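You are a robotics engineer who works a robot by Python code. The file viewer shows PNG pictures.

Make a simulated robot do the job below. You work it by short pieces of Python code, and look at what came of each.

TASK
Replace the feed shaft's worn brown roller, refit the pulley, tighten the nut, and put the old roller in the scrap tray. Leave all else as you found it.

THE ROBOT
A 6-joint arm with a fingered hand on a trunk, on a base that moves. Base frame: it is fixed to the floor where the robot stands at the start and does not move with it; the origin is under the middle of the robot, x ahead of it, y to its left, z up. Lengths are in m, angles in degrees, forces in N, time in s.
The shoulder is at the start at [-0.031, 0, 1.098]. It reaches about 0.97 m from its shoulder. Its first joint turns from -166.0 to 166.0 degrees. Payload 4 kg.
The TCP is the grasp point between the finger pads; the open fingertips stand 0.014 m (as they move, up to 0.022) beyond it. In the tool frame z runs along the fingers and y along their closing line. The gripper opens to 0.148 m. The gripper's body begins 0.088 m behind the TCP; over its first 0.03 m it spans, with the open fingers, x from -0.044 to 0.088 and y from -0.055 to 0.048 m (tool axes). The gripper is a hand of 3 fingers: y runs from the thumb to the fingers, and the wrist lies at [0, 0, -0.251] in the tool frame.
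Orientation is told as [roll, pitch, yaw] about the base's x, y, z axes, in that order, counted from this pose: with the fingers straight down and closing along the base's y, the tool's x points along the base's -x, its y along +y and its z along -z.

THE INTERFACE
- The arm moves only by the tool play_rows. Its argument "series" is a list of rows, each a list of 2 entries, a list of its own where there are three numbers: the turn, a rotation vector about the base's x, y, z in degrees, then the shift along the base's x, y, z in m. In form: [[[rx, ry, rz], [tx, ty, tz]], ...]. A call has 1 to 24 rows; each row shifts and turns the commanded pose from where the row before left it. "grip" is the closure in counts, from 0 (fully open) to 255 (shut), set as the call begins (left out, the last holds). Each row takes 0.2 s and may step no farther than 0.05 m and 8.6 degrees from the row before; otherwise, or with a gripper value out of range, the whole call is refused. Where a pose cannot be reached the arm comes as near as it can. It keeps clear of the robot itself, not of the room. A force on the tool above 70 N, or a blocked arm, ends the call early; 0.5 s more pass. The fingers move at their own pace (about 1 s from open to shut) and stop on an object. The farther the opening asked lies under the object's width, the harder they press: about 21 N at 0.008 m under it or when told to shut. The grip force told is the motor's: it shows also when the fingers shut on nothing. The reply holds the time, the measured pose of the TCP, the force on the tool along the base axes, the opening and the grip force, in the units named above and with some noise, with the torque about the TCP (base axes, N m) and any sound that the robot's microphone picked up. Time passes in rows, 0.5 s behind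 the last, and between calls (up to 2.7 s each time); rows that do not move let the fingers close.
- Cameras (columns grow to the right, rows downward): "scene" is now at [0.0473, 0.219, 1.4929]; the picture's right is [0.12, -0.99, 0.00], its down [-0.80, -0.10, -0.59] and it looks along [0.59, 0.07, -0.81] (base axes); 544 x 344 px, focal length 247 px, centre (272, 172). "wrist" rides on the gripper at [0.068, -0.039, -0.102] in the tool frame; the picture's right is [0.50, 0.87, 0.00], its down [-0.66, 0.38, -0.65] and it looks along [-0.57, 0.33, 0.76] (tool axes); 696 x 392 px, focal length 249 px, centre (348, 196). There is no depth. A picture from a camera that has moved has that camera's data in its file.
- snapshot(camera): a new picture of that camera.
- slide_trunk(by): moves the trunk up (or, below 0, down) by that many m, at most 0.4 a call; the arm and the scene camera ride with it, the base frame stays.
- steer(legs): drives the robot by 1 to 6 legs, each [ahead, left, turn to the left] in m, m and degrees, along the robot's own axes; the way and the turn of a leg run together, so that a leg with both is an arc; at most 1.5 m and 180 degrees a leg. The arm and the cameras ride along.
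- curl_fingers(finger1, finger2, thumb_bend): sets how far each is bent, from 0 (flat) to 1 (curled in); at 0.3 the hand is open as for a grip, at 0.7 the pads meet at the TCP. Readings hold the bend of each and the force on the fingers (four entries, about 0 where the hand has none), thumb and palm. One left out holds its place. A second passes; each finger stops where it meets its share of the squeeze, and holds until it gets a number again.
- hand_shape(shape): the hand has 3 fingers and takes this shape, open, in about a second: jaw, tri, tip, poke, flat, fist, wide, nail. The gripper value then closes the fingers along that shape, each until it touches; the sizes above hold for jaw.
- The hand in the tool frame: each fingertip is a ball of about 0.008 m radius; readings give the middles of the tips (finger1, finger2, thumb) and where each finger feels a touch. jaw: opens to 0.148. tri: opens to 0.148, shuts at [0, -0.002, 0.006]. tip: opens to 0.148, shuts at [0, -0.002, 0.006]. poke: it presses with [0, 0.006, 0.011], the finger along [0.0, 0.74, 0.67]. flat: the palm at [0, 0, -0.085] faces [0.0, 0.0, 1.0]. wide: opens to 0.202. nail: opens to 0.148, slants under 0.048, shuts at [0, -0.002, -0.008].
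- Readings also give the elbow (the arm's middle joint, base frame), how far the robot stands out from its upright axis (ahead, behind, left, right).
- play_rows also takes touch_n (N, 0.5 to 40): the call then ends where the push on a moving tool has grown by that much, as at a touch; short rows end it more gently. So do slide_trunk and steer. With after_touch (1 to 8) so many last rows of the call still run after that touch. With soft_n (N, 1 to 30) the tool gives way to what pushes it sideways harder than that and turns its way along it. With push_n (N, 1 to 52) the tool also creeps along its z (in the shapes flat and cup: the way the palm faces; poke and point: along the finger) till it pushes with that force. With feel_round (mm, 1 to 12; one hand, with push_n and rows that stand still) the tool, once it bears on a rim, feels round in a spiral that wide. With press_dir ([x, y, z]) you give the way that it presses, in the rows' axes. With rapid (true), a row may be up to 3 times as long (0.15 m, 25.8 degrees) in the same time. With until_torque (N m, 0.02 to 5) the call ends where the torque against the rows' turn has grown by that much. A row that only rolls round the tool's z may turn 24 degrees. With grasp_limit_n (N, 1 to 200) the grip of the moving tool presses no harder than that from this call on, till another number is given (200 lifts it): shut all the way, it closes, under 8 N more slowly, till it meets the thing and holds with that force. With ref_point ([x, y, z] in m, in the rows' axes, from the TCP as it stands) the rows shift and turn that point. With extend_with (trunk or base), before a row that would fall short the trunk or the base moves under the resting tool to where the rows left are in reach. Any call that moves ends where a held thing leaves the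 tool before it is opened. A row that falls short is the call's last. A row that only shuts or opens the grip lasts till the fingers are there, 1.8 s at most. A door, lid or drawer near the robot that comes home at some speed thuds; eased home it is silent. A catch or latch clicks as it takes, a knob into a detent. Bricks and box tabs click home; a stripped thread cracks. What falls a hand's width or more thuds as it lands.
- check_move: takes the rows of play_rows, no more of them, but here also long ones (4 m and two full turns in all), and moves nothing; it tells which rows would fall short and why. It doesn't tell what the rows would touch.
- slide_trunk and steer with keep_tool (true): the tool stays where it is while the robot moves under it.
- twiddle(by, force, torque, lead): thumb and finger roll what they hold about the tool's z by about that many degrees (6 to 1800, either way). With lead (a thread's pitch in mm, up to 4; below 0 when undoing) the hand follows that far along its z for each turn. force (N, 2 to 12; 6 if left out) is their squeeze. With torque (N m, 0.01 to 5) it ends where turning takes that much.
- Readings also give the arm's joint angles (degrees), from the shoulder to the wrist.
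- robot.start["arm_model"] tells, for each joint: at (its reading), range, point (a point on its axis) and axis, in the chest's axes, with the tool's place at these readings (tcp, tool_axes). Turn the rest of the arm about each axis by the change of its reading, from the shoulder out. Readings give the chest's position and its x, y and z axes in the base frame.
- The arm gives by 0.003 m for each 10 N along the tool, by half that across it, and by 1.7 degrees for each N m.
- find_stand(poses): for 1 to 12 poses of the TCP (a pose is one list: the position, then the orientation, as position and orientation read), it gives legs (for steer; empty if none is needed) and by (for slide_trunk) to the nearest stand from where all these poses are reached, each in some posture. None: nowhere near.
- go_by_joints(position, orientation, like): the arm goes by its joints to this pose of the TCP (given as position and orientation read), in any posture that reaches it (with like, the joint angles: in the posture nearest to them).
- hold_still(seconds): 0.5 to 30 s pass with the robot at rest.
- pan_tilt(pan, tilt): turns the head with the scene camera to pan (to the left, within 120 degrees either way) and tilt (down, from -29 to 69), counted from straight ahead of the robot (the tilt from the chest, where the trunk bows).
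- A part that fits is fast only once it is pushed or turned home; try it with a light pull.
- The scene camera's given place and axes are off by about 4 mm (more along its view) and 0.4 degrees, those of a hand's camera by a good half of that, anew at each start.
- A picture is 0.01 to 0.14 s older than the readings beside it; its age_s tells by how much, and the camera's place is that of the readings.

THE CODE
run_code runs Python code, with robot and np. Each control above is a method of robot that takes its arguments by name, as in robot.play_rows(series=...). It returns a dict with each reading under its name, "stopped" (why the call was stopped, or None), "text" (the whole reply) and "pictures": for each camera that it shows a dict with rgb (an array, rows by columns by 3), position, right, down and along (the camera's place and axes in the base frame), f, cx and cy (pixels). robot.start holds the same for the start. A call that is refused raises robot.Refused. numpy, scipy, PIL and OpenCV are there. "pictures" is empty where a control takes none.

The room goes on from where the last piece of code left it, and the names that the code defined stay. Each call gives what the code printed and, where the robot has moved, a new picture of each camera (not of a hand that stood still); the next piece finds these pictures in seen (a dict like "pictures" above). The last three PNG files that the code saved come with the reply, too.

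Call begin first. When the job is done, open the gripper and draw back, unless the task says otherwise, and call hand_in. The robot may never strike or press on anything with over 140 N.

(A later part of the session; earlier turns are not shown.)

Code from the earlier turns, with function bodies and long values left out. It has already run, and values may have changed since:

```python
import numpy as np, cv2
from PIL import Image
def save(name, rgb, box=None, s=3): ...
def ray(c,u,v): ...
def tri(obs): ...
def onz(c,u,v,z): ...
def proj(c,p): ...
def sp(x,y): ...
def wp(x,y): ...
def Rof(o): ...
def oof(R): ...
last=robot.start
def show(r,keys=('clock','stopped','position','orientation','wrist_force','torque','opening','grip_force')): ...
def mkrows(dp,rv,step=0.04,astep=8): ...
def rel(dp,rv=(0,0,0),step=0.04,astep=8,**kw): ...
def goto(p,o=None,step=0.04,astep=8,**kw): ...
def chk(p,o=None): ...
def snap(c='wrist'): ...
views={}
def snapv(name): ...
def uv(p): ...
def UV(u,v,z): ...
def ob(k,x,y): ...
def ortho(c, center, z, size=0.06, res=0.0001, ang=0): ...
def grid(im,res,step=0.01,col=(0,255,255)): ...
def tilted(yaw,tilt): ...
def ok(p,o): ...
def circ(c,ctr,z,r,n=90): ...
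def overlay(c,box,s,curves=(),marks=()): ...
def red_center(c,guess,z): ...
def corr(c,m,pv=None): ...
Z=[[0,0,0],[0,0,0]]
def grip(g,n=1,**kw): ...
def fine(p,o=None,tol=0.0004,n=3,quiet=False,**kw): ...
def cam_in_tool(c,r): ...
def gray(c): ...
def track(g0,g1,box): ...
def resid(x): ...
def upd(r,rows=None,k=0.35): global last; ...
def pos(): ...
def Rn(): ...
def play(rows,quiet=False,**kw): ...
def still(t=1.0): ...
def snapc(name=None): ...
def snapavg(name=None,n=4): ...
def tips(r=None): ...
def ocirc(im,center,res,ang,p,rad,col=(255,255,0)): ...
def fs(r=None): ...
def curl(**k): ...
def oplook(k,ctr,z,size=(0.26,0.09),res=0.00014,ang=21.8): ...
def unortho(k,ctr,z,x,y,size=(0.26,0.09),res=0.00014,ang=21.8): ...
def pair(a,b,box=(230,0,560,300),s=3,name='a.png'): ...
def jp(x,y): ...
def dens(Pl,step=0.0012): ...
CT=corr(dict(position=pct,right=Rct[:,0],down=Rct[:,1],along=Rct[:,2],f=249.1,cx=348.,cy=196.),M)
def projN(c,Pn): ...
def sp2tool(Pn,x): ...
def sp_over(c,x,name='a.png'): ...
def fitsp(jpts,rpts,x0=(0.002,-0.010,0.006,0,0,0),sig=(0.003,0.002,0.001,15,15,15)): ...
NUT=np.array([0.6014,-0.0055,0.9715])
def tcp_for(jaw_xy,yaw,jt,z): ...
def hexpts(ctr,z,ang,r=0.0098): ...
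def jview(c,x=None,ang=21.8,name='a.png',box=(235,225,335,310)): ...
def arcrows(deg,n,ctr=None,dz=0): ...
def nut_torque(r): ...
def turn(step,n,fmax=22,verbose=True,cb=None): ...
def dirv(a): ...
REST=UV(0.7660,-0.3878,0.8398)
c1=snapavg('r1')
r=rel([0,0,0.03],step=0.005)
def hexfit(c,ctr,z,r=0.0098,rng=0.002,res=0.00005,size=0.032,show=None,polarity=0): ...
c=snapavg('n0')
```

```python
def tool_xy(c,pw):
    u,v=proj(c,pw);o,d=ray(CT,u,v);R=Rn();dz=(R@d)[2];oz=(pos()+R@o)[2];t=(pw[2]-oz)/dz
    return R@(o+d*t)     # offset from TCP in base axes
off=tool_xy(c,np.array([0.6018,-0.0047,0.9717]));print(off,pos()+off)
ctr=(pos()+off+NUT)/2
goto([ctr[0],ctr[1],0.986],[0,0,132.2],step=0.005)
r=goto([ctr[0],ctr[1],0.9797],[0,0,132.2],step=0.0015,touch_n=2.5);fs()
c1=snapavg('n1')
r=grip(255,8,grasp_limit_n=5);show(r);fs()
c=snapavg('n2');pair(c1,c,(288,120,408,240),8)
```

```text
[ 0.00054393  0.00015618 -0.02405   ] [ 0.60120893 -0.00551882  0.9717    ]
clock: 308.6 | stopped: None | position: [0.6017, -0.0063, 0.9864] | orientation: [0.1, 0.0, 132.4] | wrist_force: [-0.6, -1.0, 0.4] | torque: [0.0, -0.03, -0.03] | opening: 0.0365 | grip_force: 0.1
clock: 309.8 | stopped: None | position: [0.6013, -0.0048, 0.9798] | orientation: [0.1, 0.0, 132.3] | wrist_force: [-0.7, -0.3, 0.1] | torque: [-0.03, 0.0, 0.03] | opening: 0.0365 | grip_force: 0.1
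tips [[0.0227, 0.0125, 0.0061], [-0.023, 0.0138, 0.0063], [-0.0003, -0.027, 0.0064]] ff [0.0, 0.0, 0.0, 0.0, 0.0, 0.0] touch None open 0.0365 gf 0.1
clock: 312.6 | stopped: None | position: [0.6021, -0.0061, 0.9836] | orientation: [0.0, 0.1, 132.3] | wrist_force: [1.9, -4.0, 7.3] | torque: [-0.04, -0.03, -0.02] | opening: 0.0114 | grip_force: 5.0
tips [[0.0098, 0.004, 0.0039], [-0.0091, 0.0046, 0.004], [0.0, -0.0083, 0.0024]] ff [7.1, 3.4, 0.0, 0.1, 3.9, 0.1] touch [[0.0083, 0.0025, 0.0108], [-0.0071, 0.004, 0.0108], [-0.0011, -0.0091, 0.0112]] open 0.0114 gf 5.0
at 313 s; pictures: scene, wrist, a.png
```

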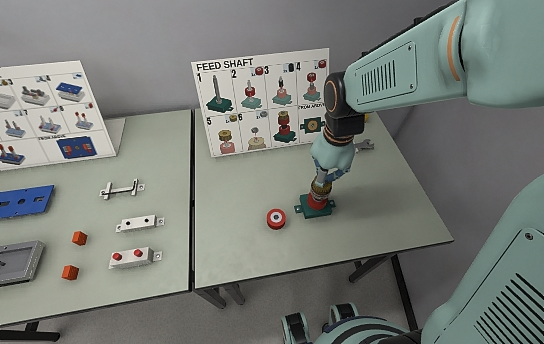

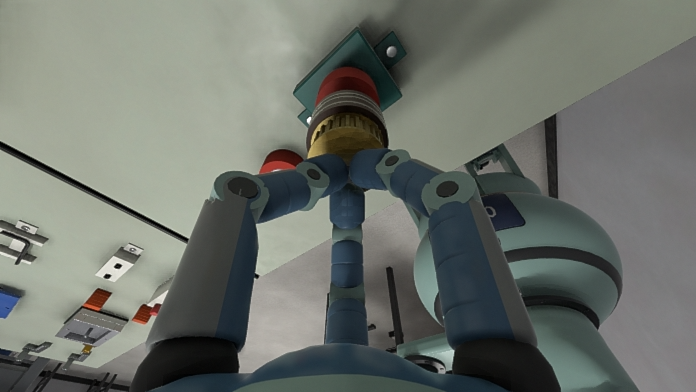

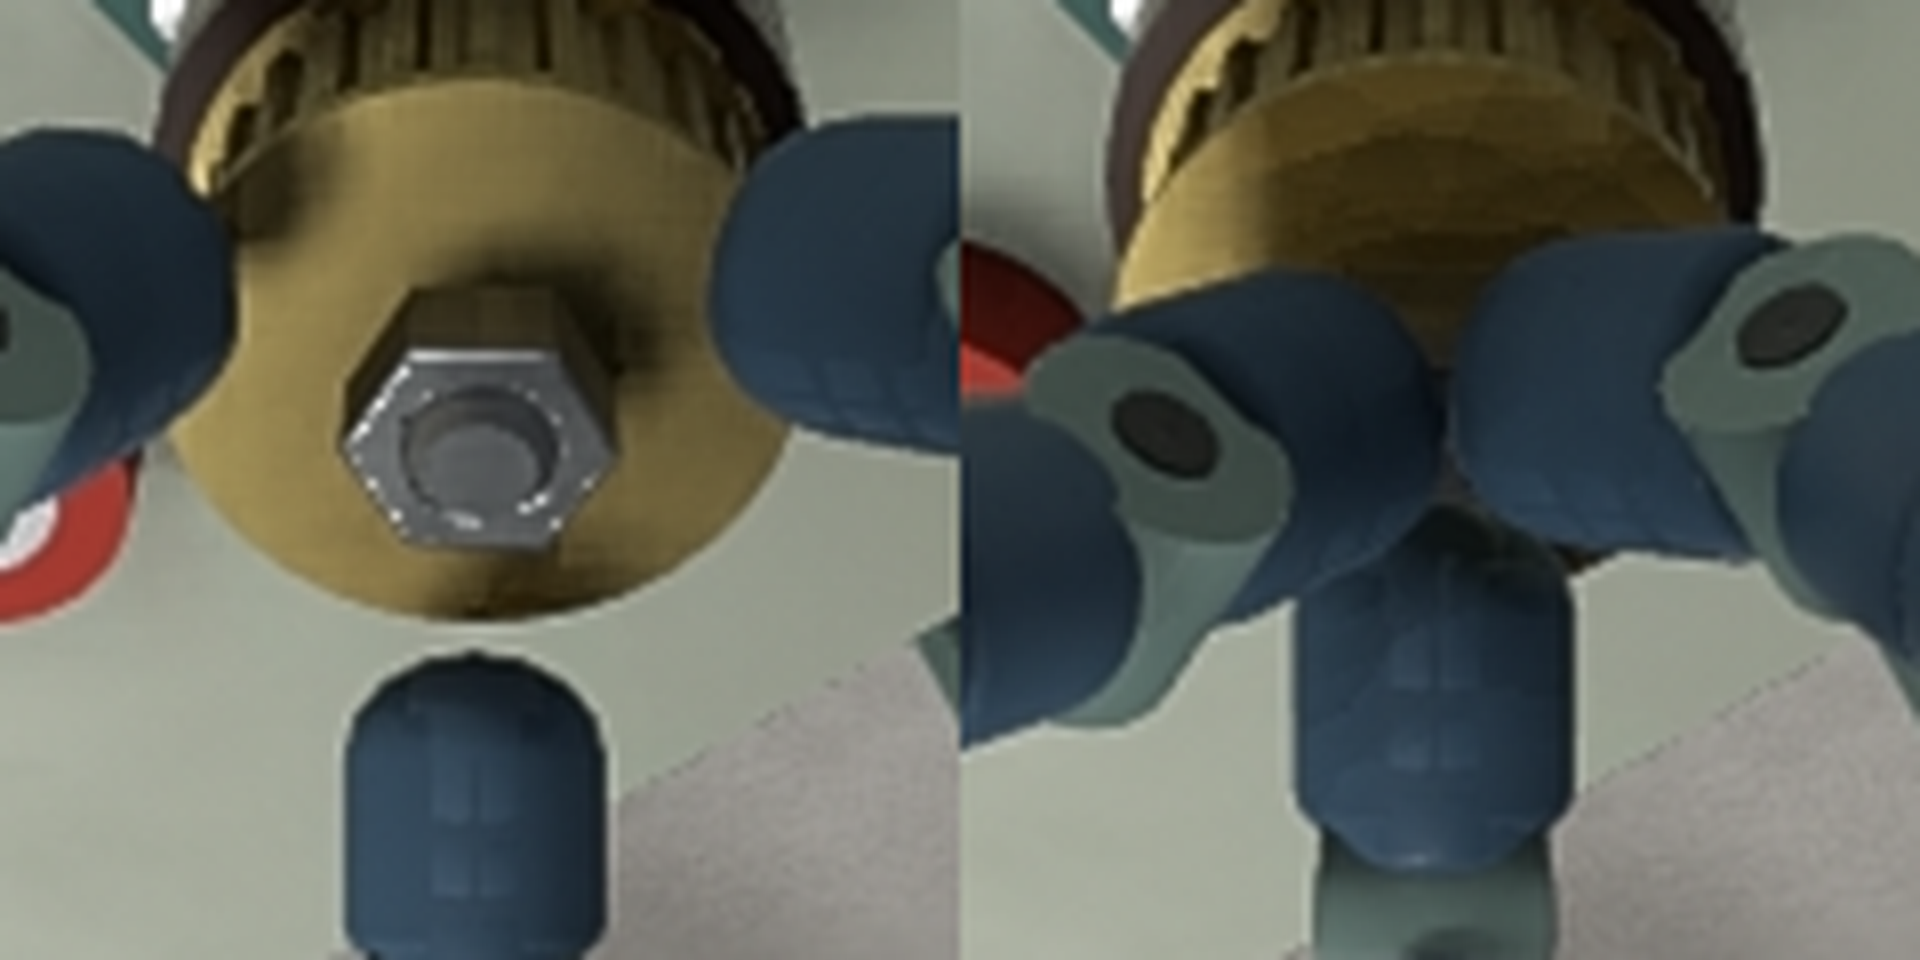

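```python
r=grip(185,3);show(r)
rel([0,0,0.025],step=0.008)
upd(robot.hand_shape(shape='nail'),[]);r=grip(150,2);r=grip(185,3);r=grip(197,4);fs()
still(0.5);c=snapavg('n3');print(hexfit(c,NUT,0.9717))
save('a.png',c['rgb'],(248,110,448,260),8)
```

```text
clock: 314.9 | stopped: None | position: [0.6017, -0.0057, 0.9817] | orientation: [0.1, 0.0, 132.3] | wrist_force: [0.1, 0.3, -0.3] | torque: [0.03, 0.01, 0.02] | opening: 0.0399 | grip_force: 0.0
clock: 316.0 | stopped: None | position: [0.6016, -0.0052, 1.0035] | orientation: [0.0, 0.0, 132.3] | wrist_force: [-0.7, -0.8, 0.4] | torque: [0.01, 0.01, -0.01] | opening: 0.0399 | grip_force: 0.1
tips [[0.0218, 0.0125, -0.0081], [-0.0208, 0.011, -0.008], [0.0006, -0.025, -0.0082]] ff [0.1, 0.0, 0.1, 0.1, 0.0, 0.0] touch None open 0.033 gf 0.0
(array([ 0.60073765, -0.0047815 ]), np.float64(12.312138275588326), np.float64(0.009479472848445152))
at 324 s; pictures: scene, wrist, a.png
```

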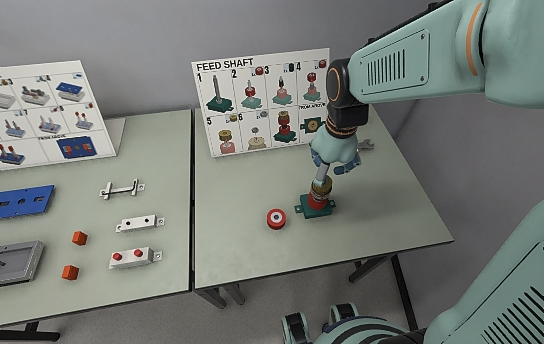

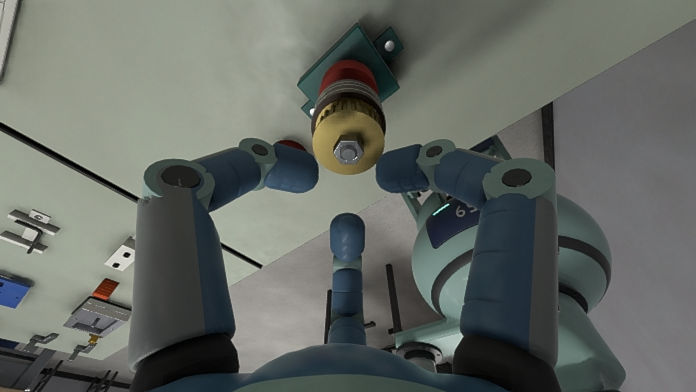

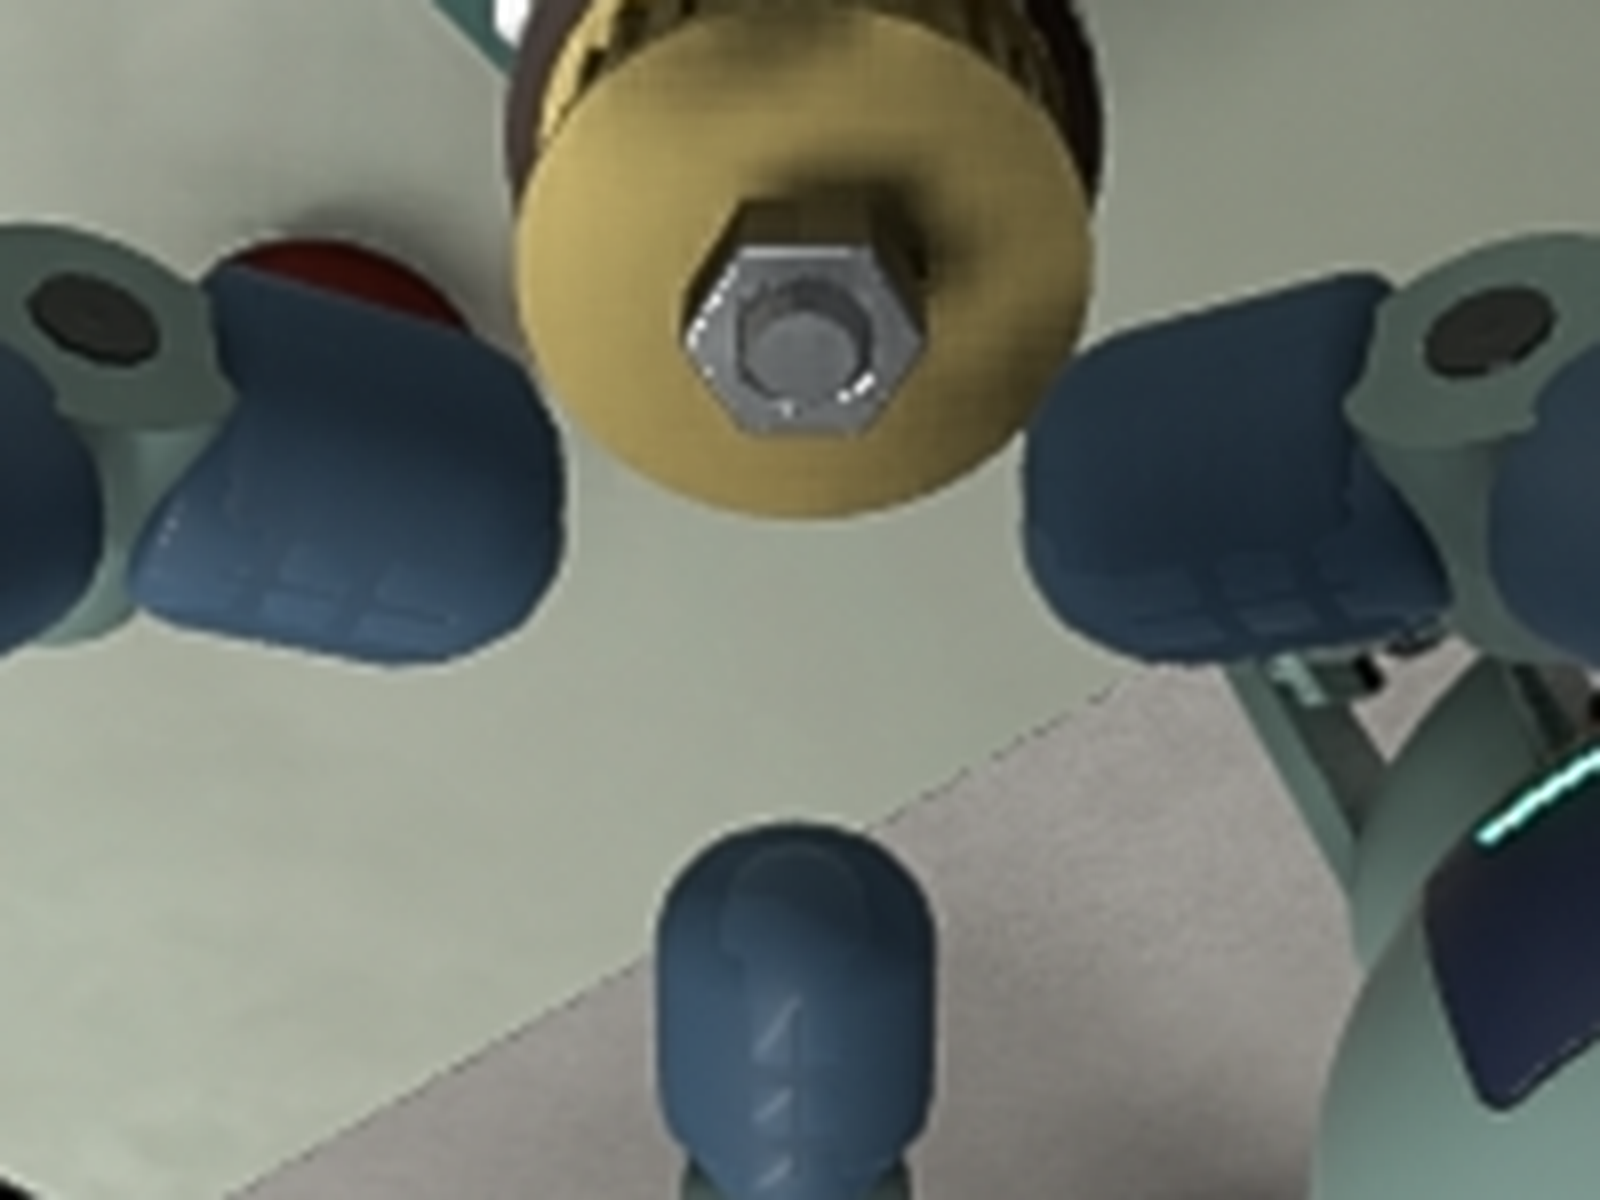

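```python
r=grip(211,4);fs()
goto([NUT[0],NUT[1],0.980],[0,0,132.2],step=0.006)
r=goto([NUT[0],NUT[1],0.962],[0,0,132.2],step=0.0015,touch_n=2.5);fs()
r=play([Z]*5,push_n=3);fs()
c=snapavg('n4');save('a.png',c['rgb'],(248,120,448,270),8)
```

```text
tips [[0.0175, 0.0103, -0.0083], [-0.0182, 0.0102, -0.008], [0.0005, -0.0212, -0.008]] ff [0.0, 0.0, 0.1, 0.0, 0.1, 0.0] touch None open 0.0257 gf 0.1
clock: 326.3 | stopped: None | position: [0.6022, -0.006, 0.9807] | orientation: [-0.3, 0.1, 132.3] | wrist_force: [0.7, -0.3, -0.9] | torque: [0.0, -0.02, -0.01] | opening: 0.0257 | grip_force: 0.1
clock: 329.4 | stopped: None | position: [0.6022, -0.0056, 0.9629] | orientation: [-0.3, 0.2, 132.3] | wrist_force: [-0.2, 0.0, 1.2] | torque: [0.03, -0.01, 0.01] | opening: 0.0256 | grip_force: 0.0
tips [[0.018, 0.0098, -0.0077], [-0.0182, 0.0102, -0.008], [0.0005, -0.0212, -0.008]] ff [0.1, 0.3, 0.1, 0.0, 1.2, 0.0] touch [None, None, [-0.0008, -0.0194, -0.0005]] open 0.0256 gf 0.0
clock: 330.6 | stopped: None | position: [0.602, -0.0056, 0.963] | orientation: [-0.3, 0.1, 132.3] | wrist_force: [-1.6, 0.5, 2.6] | torque: [0.01, -0.02, 0.0] | opening: 0.0255 | grip_force: 0.0
tips [[0.018, 0.0098, -0.0077], [-0.0182, 0.0102, -0.008], [0.0005, -0.0212, -0.008]] ff [0.6, 1.9, 0.0, 0.1, 0.5, 0.0] touch [[0.0151, 0.011, -0.0001], [-0.0148, 0.0096, -0.0005], [-0.0003, -0.0214, -0.0001]] open 0.0255 gf 0.0
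at 331 s; pictures: scene, wrist, a.png
```

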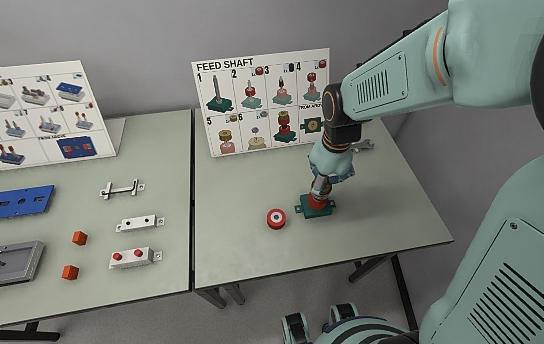

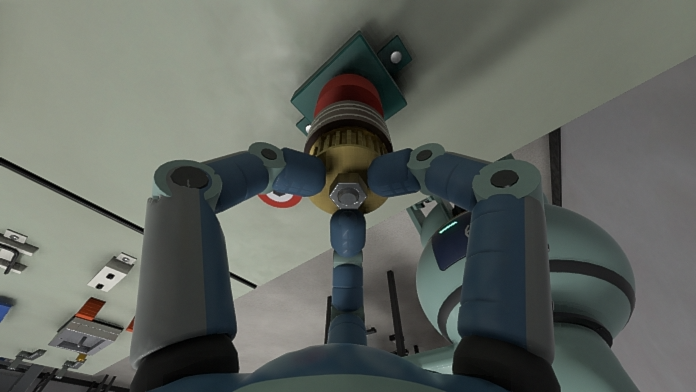

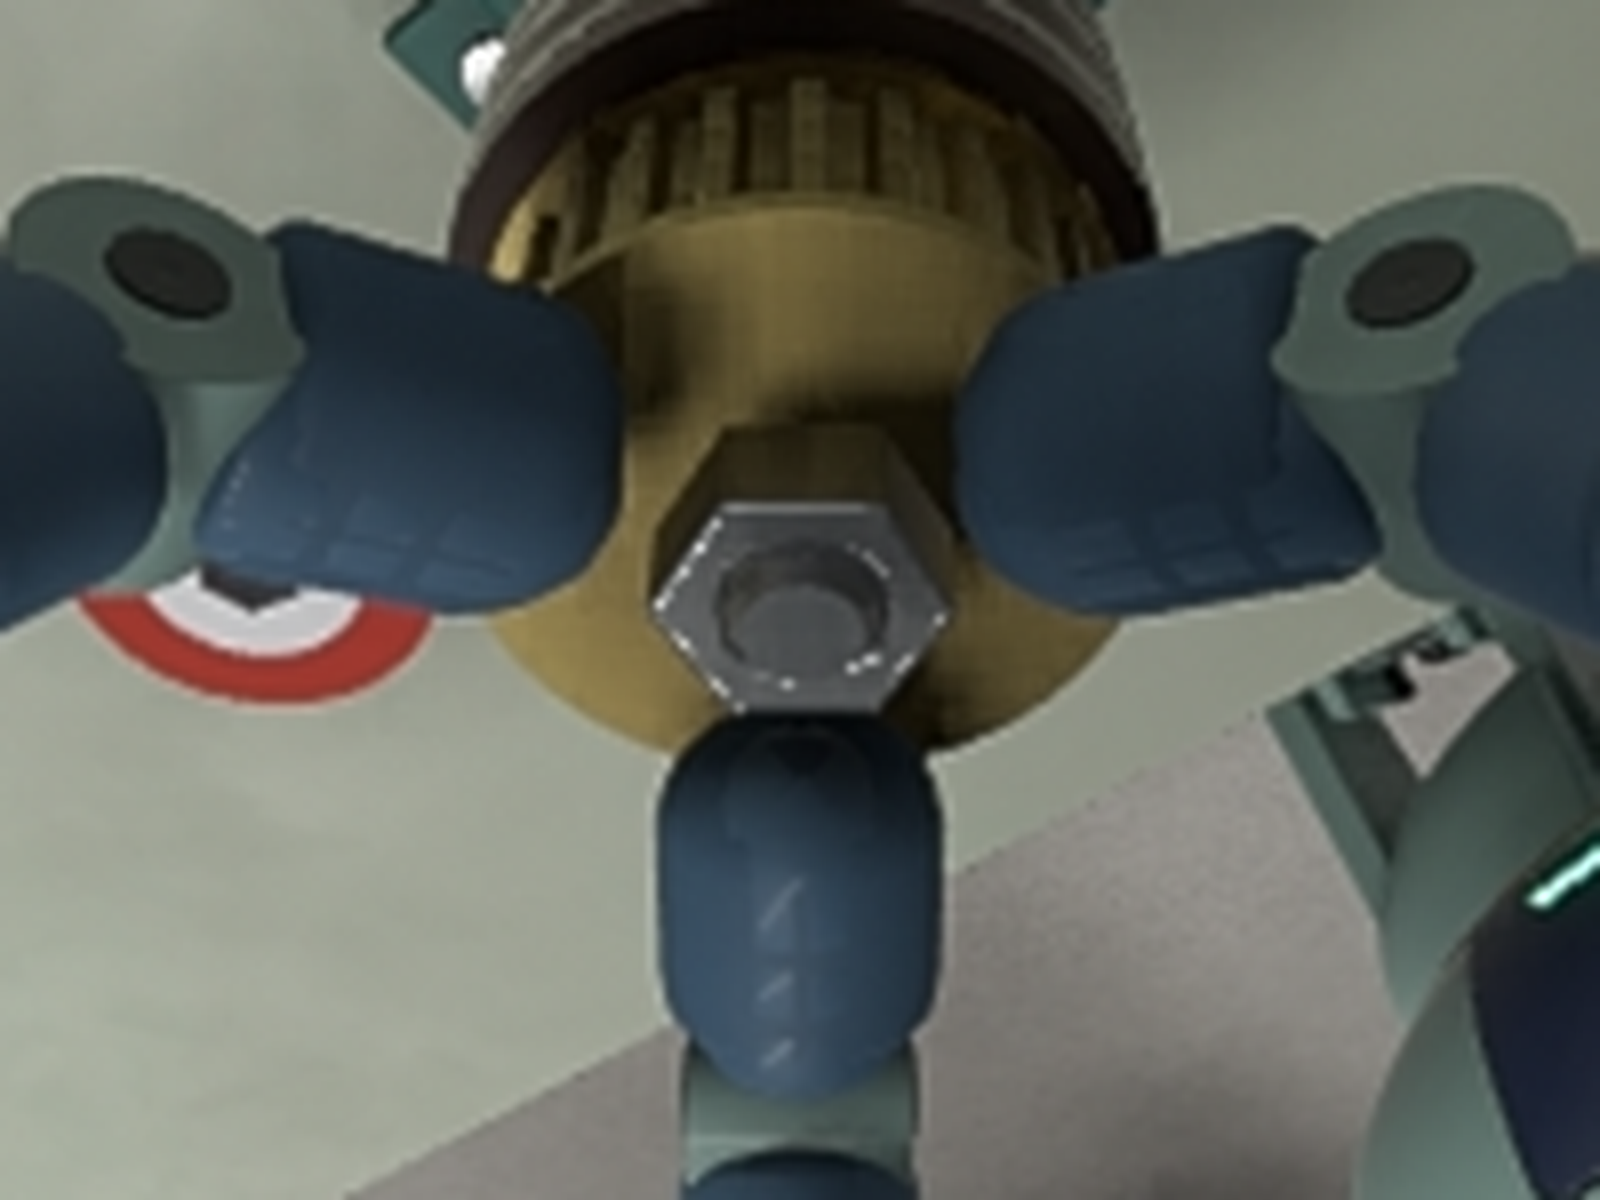

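```python
r=play([Z]*6,grip=255,grasp_limit_n=4,push_n=3);fs()
r=still(0.6);print(r['mean force']);fs()
c=snapavg('n5');save('a.png',c['rgb'],(248,120,448,270),8)
```

```text
clock: 332.0 | stopped: None | position: [0.6019, -0.0051, 0.9635] | orientation: [-0.3, 0.2, 132.3] | wrist_force: [-0.4, 0.2, 0.7] | torque: [-0.01, 0.0, -0.01] | opening: 0.0156 | grip_force: 3.8
tips [[0.0129, 0.0084, -0.0085], [-0.0116, 0.0072, -0.009], [0.0003, -0.0147, -0.0093]] ff [2.7, 3.6, 0.0, 0.1, 2.5, 0.0] touch [[0.0087, 0.0039, -0.0076], [-0.0077, 0.0038, -0.0062], [-0.0003, -0.0104, -0.0085]] open 0.0156 gf 3.8
[-0.45, 0.12, 0.92]
tips [[0.0129, 0.0084, -0.0085], [-0.0116, 0.0072, -0.009], [0.0003, -0.0147, -0.0093]] ff [2.7, 3.6, 0.0, 0.0, 2.4, 0.0] touch [[0.0077, 0.0052, -0.0081], [-0.0076, 0.0042, -0.0075], [0.0004, -0.0102, -0.0077]] open 0.0156 gf 3.8
at 333 s; pictures: scene, wrist, a.png
```

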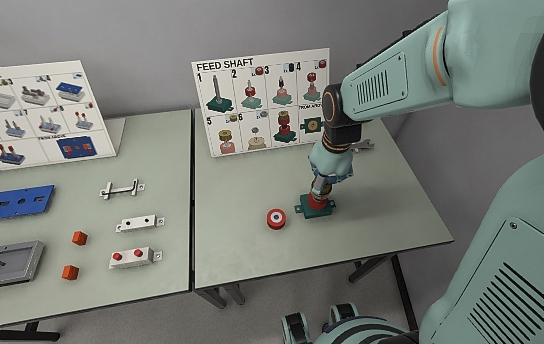

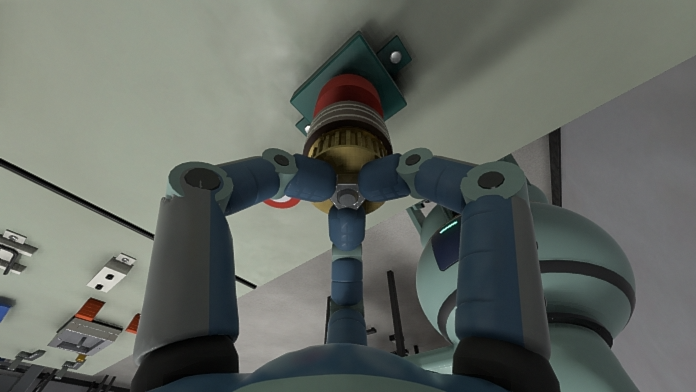

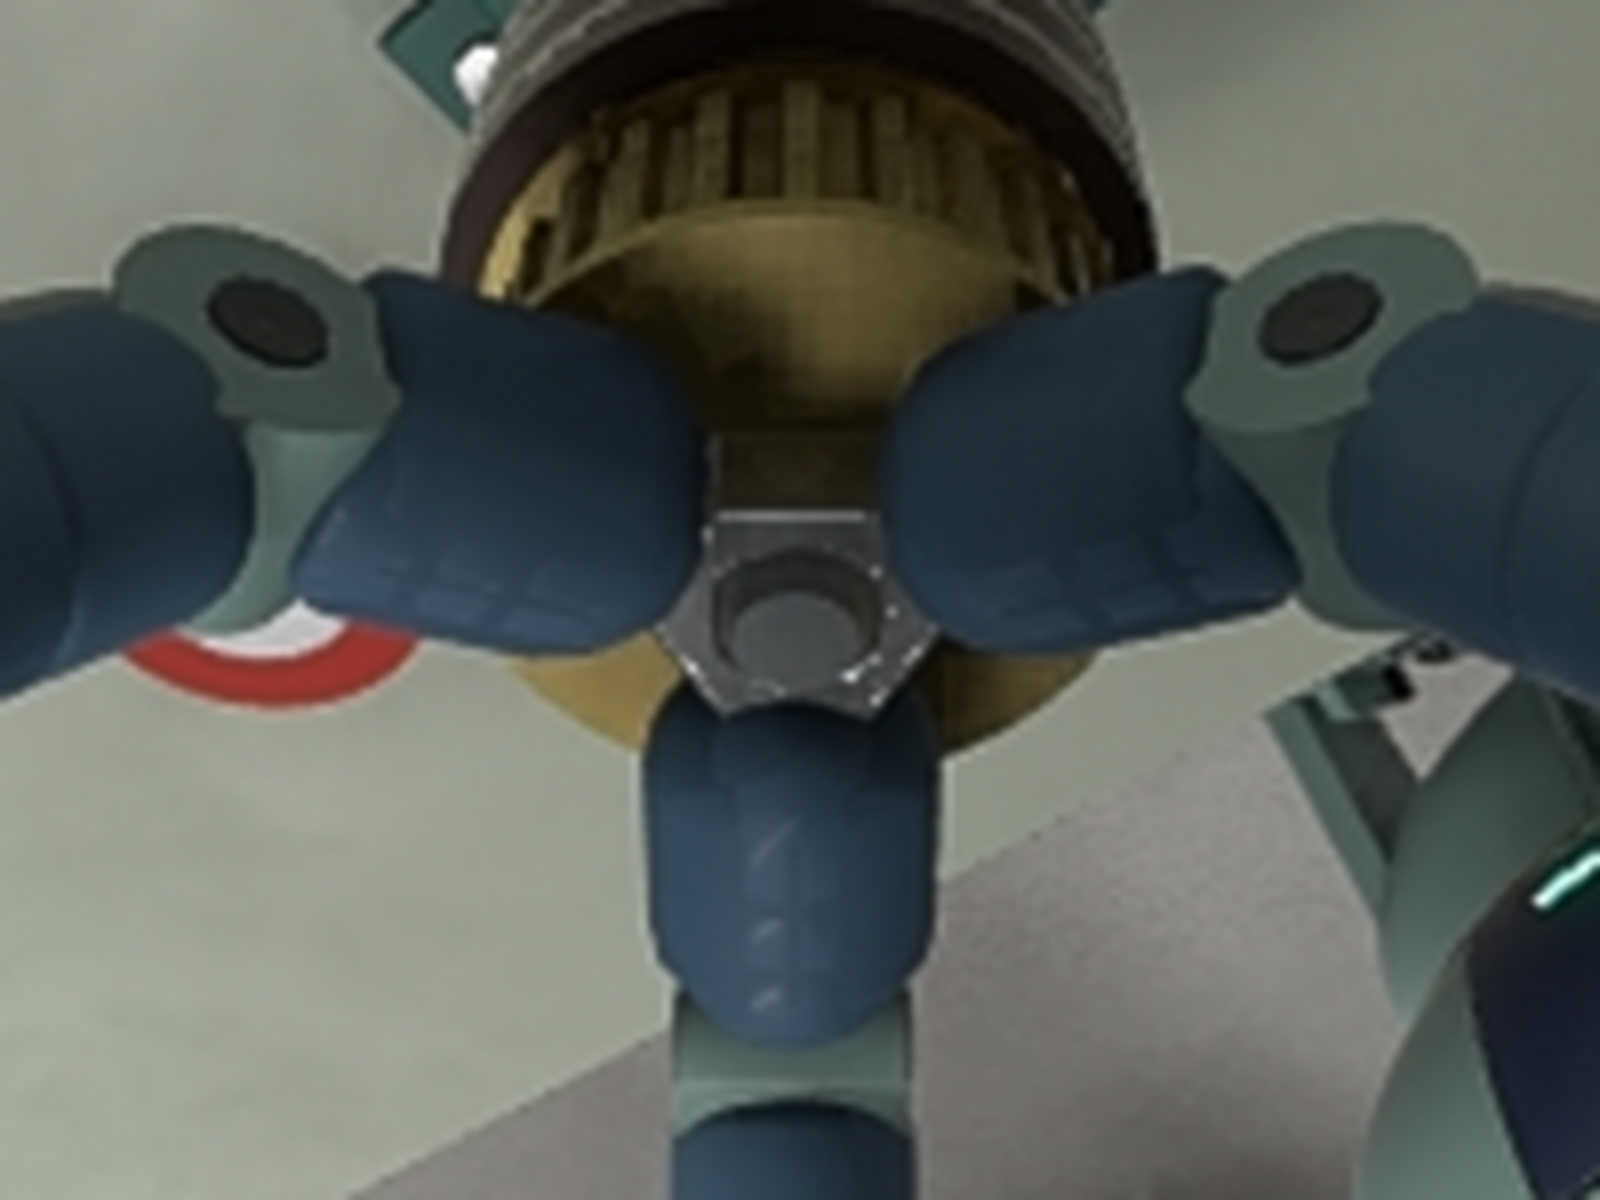

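```python
def spin(deg,dz=0,per=12,**kw):
    n=int(np.ceil(abs(deg)/per));return play([[[0,0,deg/n],[0,0,dz/n]]]*n,quiet=True,**kw)
r=spin(60,0.0003,per=8);r=still(0.6);show(r);print(r['mean force']);fs()
c=snapavg('n6');pair(views['n5'],c,(288,140,408,240),8)
```

```text
clock: 335.2 | stopped: None | position: [0.6023, -0.0055, 0.9634] | orientation: [-0.2, 0.2, -167.6] | wrist_force: [-0.8, -1.3, 3.3] | torque: [0.04, 0.0, -0.02] | opening: 0.0159 | grip_force: 3.9
[-0.52, -0.14, 2.33]
tips [[0.0129, 0.0084, -0.0085], [-0.0131, 0.0066, -0.0083], [0.0003, -0.0147, -0.0093]] ff [2.5, 3.0, 0.1, 0.1, 3.9, 0.0] touch [[0.0091, 0.0045, -0.008], [-0.0079, 0.0043, -0.0083], [0.0009, -0.0109, -0.0061]] open 0.0159 gf 3.9
at 335 s; pictures: scene, wrist, a.png
```

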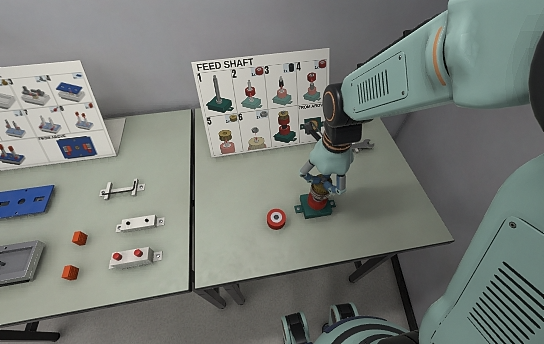

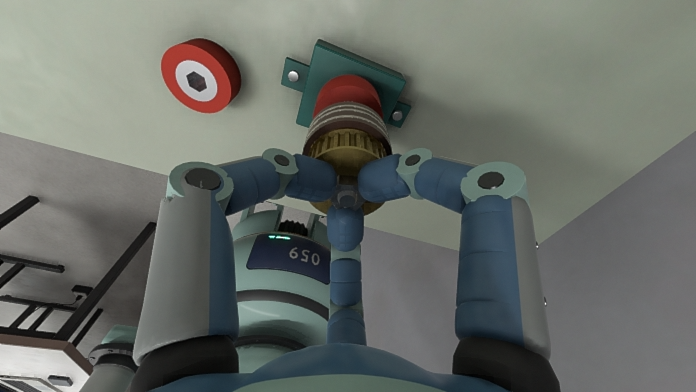

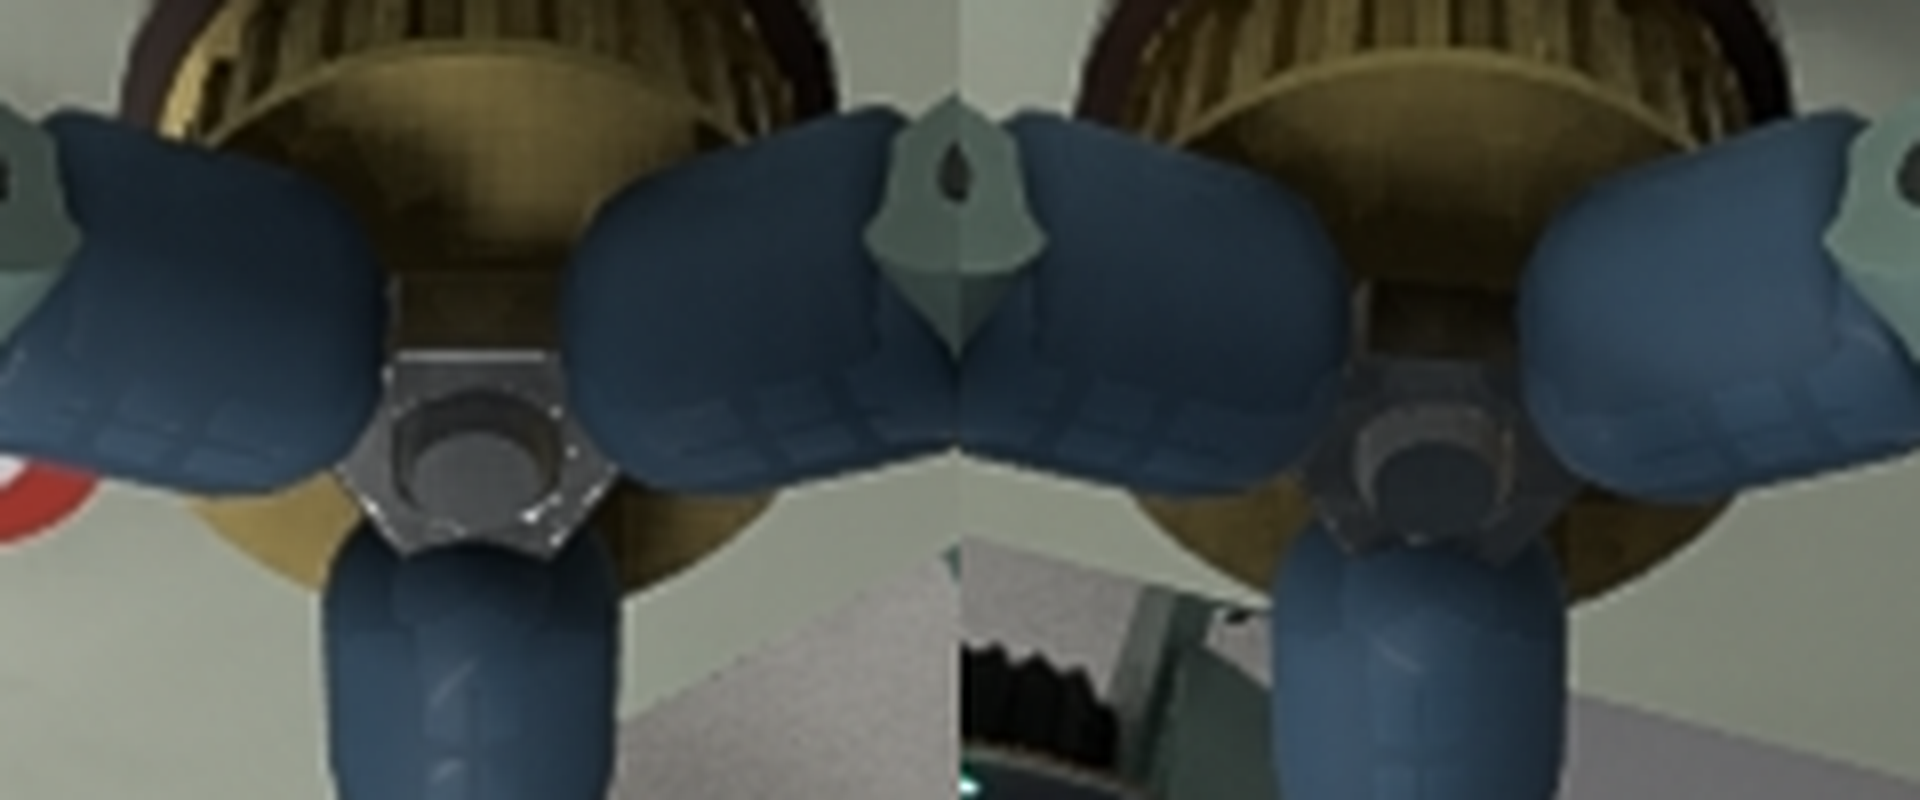

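```python
r=spin(90,0.0006,per=10);r=still(0.5);print(r['position'],r['orientation'],r['mean force'],r['torque']);fs()
c1=snapavg('n7')
r=spin(150,0.0006,per=10);r=still(0.5);print(r['position'],r['orientation'],r['mean force'],r['torque']);fs()
c=snapavg('n8');pair(c1,c,(288,140,408,240),8)
```

```text
[0.6022, -0.0051, 0.964] [0.1, 0.2, -77.6] [0.32, -2.79, -0.04] [0.01, 0.01, -0.01]
tips [[0.0132, 0.0075, -0.0083], [-0.013, 0.0074, -0.008], [0.0003, -0.0147, -0.0093]] ff [1.4, 3.5, 0.1, 0.0, 1.4, 0.0] touch [[0.0079, 0.0026, -0.0084], [-0.008, 0.0047, -0.0098], [-0.0018, -0.0076, -0.0094]] open 0.0156 gf 3.8
[0.6015, -0.0043, 0.962] [-0.1, 0.1, 72.2] [-0.1, 0.05, 0.9] [0.01, -0.02, -0.03]
tips [[0.0138, 0.0073, -0.009], [-0.013, 0.0074, -0.008], [0.0003, -0.0147, -0.0093]] ff [2.0, 2.3, 0.0, 0.0, 1.7, 0.0] touch [[0.0094, 0.0039, -0.009], [-0.0072, 0.004, -0.0089], [-0.0005, -0.0095, -0.0096]] open 0.0156 gf 3.7
at 342 s; pictures: scene, wrist, a.png
```

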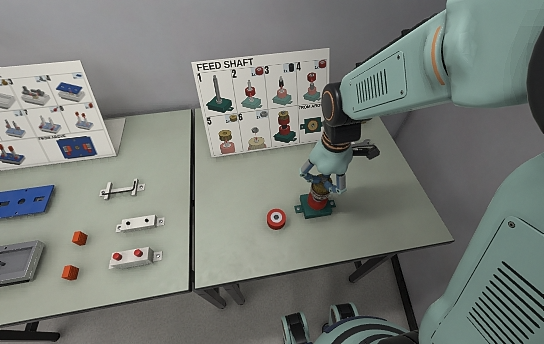

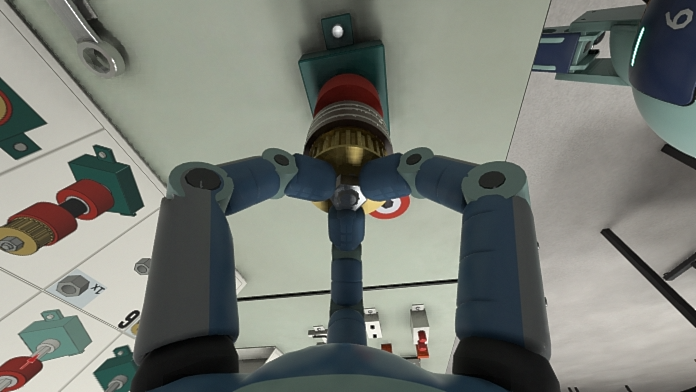

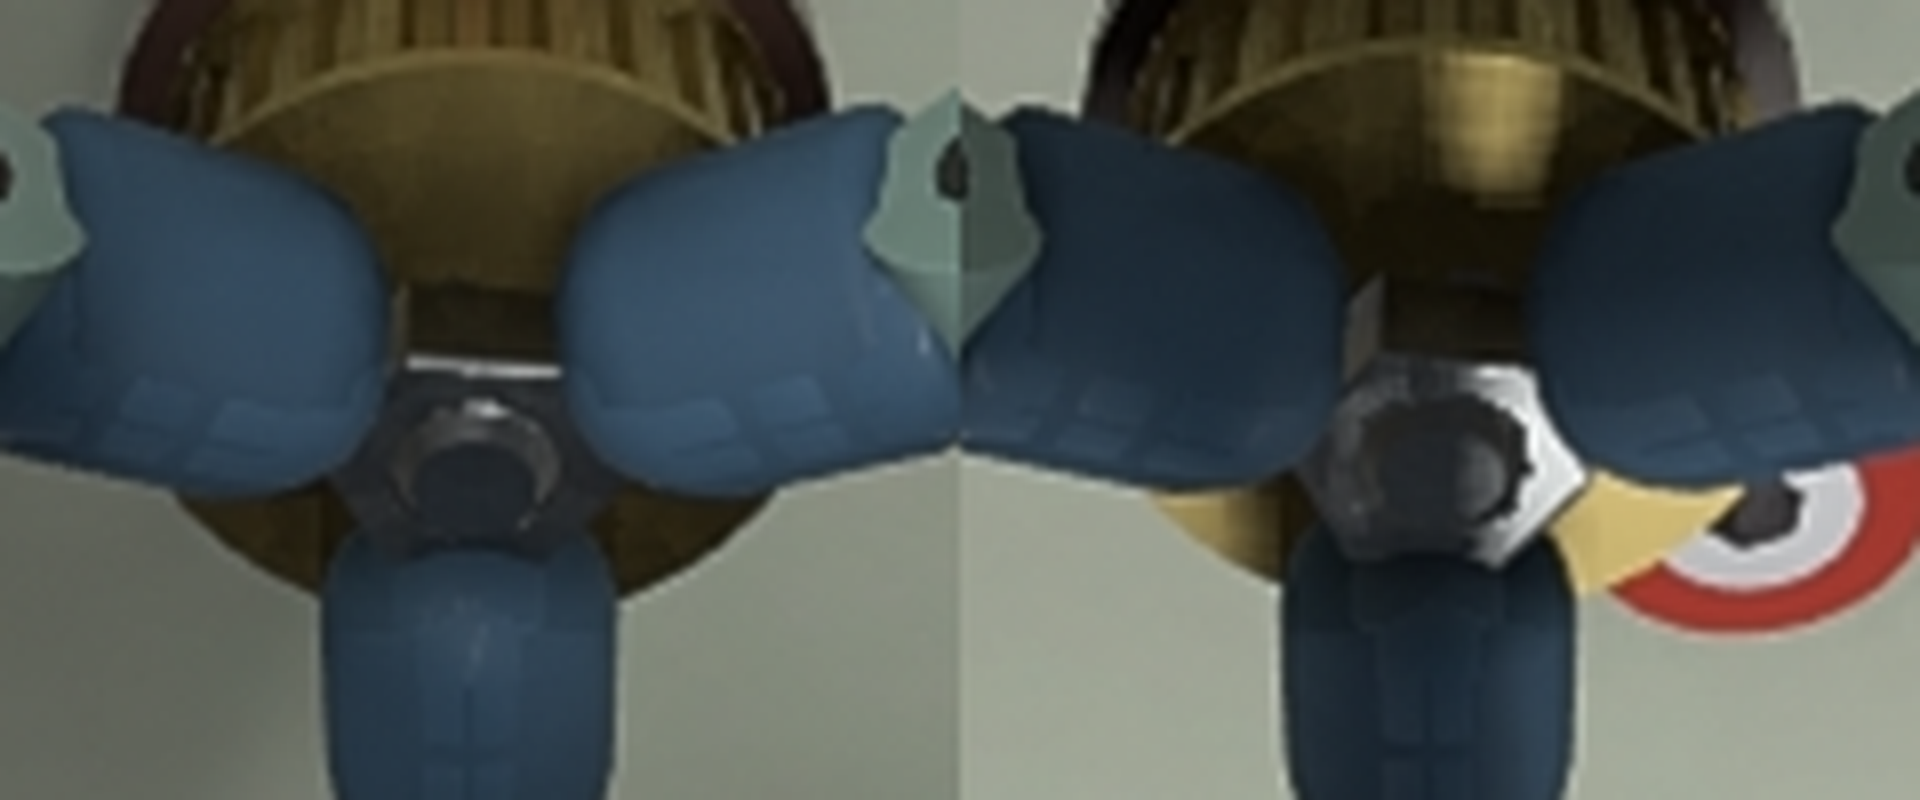

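```python
turned=342.
def pulltest(d=0.0018):
    r=play([[[0,0,0],[0,0,d/2]]]*2+[Z]*4,quiet=True);f=r['mean force'];print(' pull',f,r['position'],r['finger forces'][:5:2],r['stopped'] or '');return f[2]
def centre(z):
    play([[[0,0,0],[NUT[0]-pos()[0],NUT[1]-pos()[1],z-pos()[2]]]],quiet=True)
def rewind(z,ztop,yaw_hint=132.2):
    r=grip(203,3)
    play([[[0,0,0],[0,0,0.002]]],quiet=True)
    y=oof(Rn())[2];spin(-((y-yaw_hint)%360),per=22);still(0.5)
    c=snapavg('nn',2);h=hexfit(c,NUT,ztop,show='b.png');print(' hex',h[0].round(4),round(h[1],1),round(h[2],4),'pos',pos().round(4))
    return h
def regrip(h,z,lo=122):
    yaw=lo+(h[1]-lo)%60
    goto([NUT[0],NUT[1],z],[0,0,yaw],step=0.002,quiet=True)
    r=play([Z]*5,quiet=True,grip=255,grasp_limit_n=4);print(' grip',r['position'],r['mean force'],r['fingertips'],r['finger forces'])
    return yaw
pulltest()
h=rewind(0.9645,0.9730,124)
```

```text
pull [0.08, -0.07, -1.91] [0.6027, -0.0056, 0.9628] [2.0, 0.1, 1.6] 
 hex [ 0.6014 -0.0062] 3.6 0.0096 pos [ 0.6018 -0.0049  0.966 ]
at 349 s; pictures: scene, wrist, b.png
```

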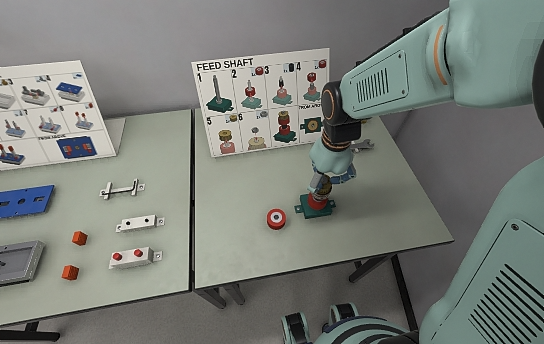

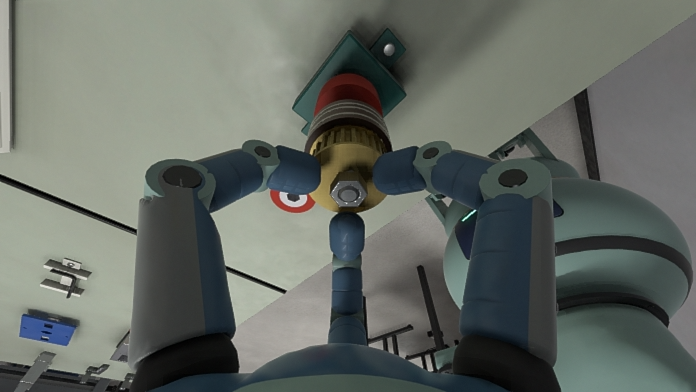

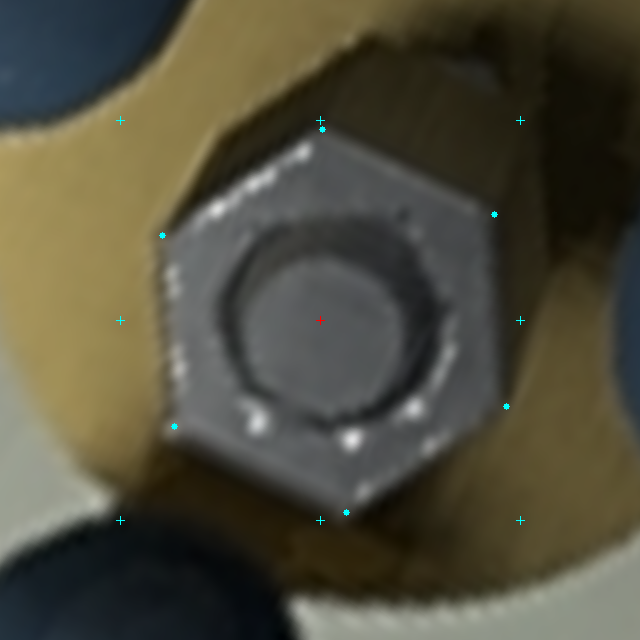

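```python
def stroke(h,z,deg=310):
    global turned
    yaw=regrip(h,z)
    deg=min(deg,100-(yaw-360))
    r=spin(deg,deg/360*0.0015,per=12);r=still(0.5);turned+=deg-8
    print(' end',r['position'],r['orientation'],r['mean force'],r['torque'],r['finger forces'][:5:2],'turned',turned,r.get('sound',''))
    f=pulltest();return f
ims=[]
for i in range(2):
    zt=0.9715+turned/360*0.0015
    f=stroke(h,max(0.964,zt-0.0105),308)
    if f>-0.9: print('free?');break
    h=rewind(0,0.9715+turned/360*0.0015,124);ims.append(overlay(views['nn'],(308,150,388,230),8))
if ims: Image.fromarray(np.hstack(ims)).save('a.png')
```

```text
grip [0.6019, -0.007, 0.9638] [0.0, -0.16, 0.29] [[0.0115, 0.0072, -0.0077], [-0.013, 0.0063, -0.0079], [0.0002, -0.0153, -0.0088]] [2.6, 2.2, 0.0, 0.0, 2.0, 0.0]
 end [0.602, -0.0066, 0.964] [0.2, -0.2, 72.0] [0.55, 0.22, 2.26] [-0.01, -0.02, -0.02] [3.5, 0.1, 3.1] turned 642.0 
 pull [0.4, -0.06, -0.58] [0.6016, -0.005, 0.965] [2.4, 0.1, 2.4] 
free?
at 359 s; pictures: scene, wrist
```

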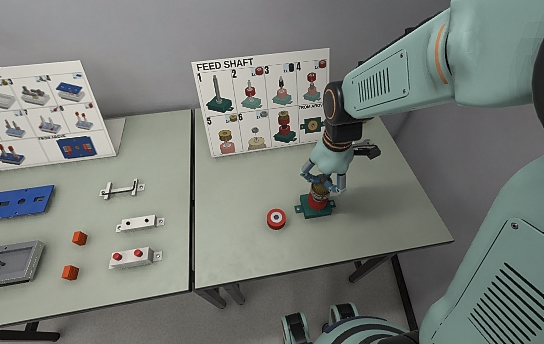

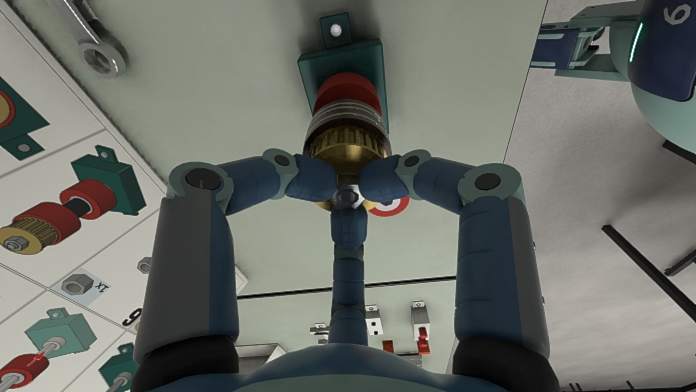

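```python
def pulltest():
    for i in range(5):
        r=play([[[0,0,0],[0,0,0.001]]]+[Z]*4,quiet=True);f=r['mean force']
        if f[2]<-1.1 or r['stopped']:break
    print(' pull',i+1,'mm',f,r['position'],r['finger forces'][:5:2],r['stopped'] or '');return f[2]
ims=[]
f=pulltest()
for i in range(2):
    if f>-1.1: print('free?');break
    h=rewind(0,0.9715+turned/360*0.0015,124);ims.append(overlay(views['nn'],(308,150,388,230),8))
    zt=0.9715+turned/360*0.0015
    f=stroke(h,max(0.964,zt-0.0105),308)
if ims: Image.fromarray(np.hstack(ims)).save('a.png')
```

```text
pull 1 mm [0.55, 0.25, -2.57] [0.6015, -0.0049, 0.9655] [2.4, 0.1, 2.3] 
 hex [ 0.5999 -0.0044] 8.7 0.0096 pos [ 0.6015 -0.0061  0.9695]
 grip [0.6003, -0.0061, 0.9646] [0.03, -0.42, 0.26] [[0.0133, 0.0067, -0.0075], [-0.012, 0.0068, -0.0081], [0.0004, -0.0151, -0.0077]] [3.4, 2.1, 0.0, 0.0, 1.6, 0.0]
 end [0.6011, -0.0054, 0.9635] [-0.1, 0.3, 76.7] [0.33, 0.05, 0.72] [0.01, -0.01, 0.0] [2.7, 0.0, 1.7] turned 942.0 
 pull 2 mm [-0.36, 0.03, -1.65] [0.6019, -0.0059, 0.964] [2.1, 0.0, 1.7] 
 hex [ 0.6006 -0.0045] 12.7 0.0096 pos [ 0.6017 -0.0055  0.9673]
 grip [0.6009, -0.0062, 0.9642] [0.18, -0.63, 0.17] [[0.013, 0.0074, -0.0078], [-0.0122, 0.007, -0.0078], [0.0003, -0.0157, -0.0082]] [3.2, 1.7, 0.0, 0.0, 1.4, 0.0]
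 end [0.6003, -0.0048, 0.9648] [0.2, 0.2, 80.8] [-0.01, -0.12, 0.11] [0.02, -0.03, 0.01] [3.0, 0.0, 2.3] turned 1242.0 
 pull 2 mm [0.06, -0.18, -1.12] [0.6003, -0.0048, 0.9654] [2.3, 0.0, 2.1]
at 395 s; pictures: scene, wrist, b.png, a.png
```

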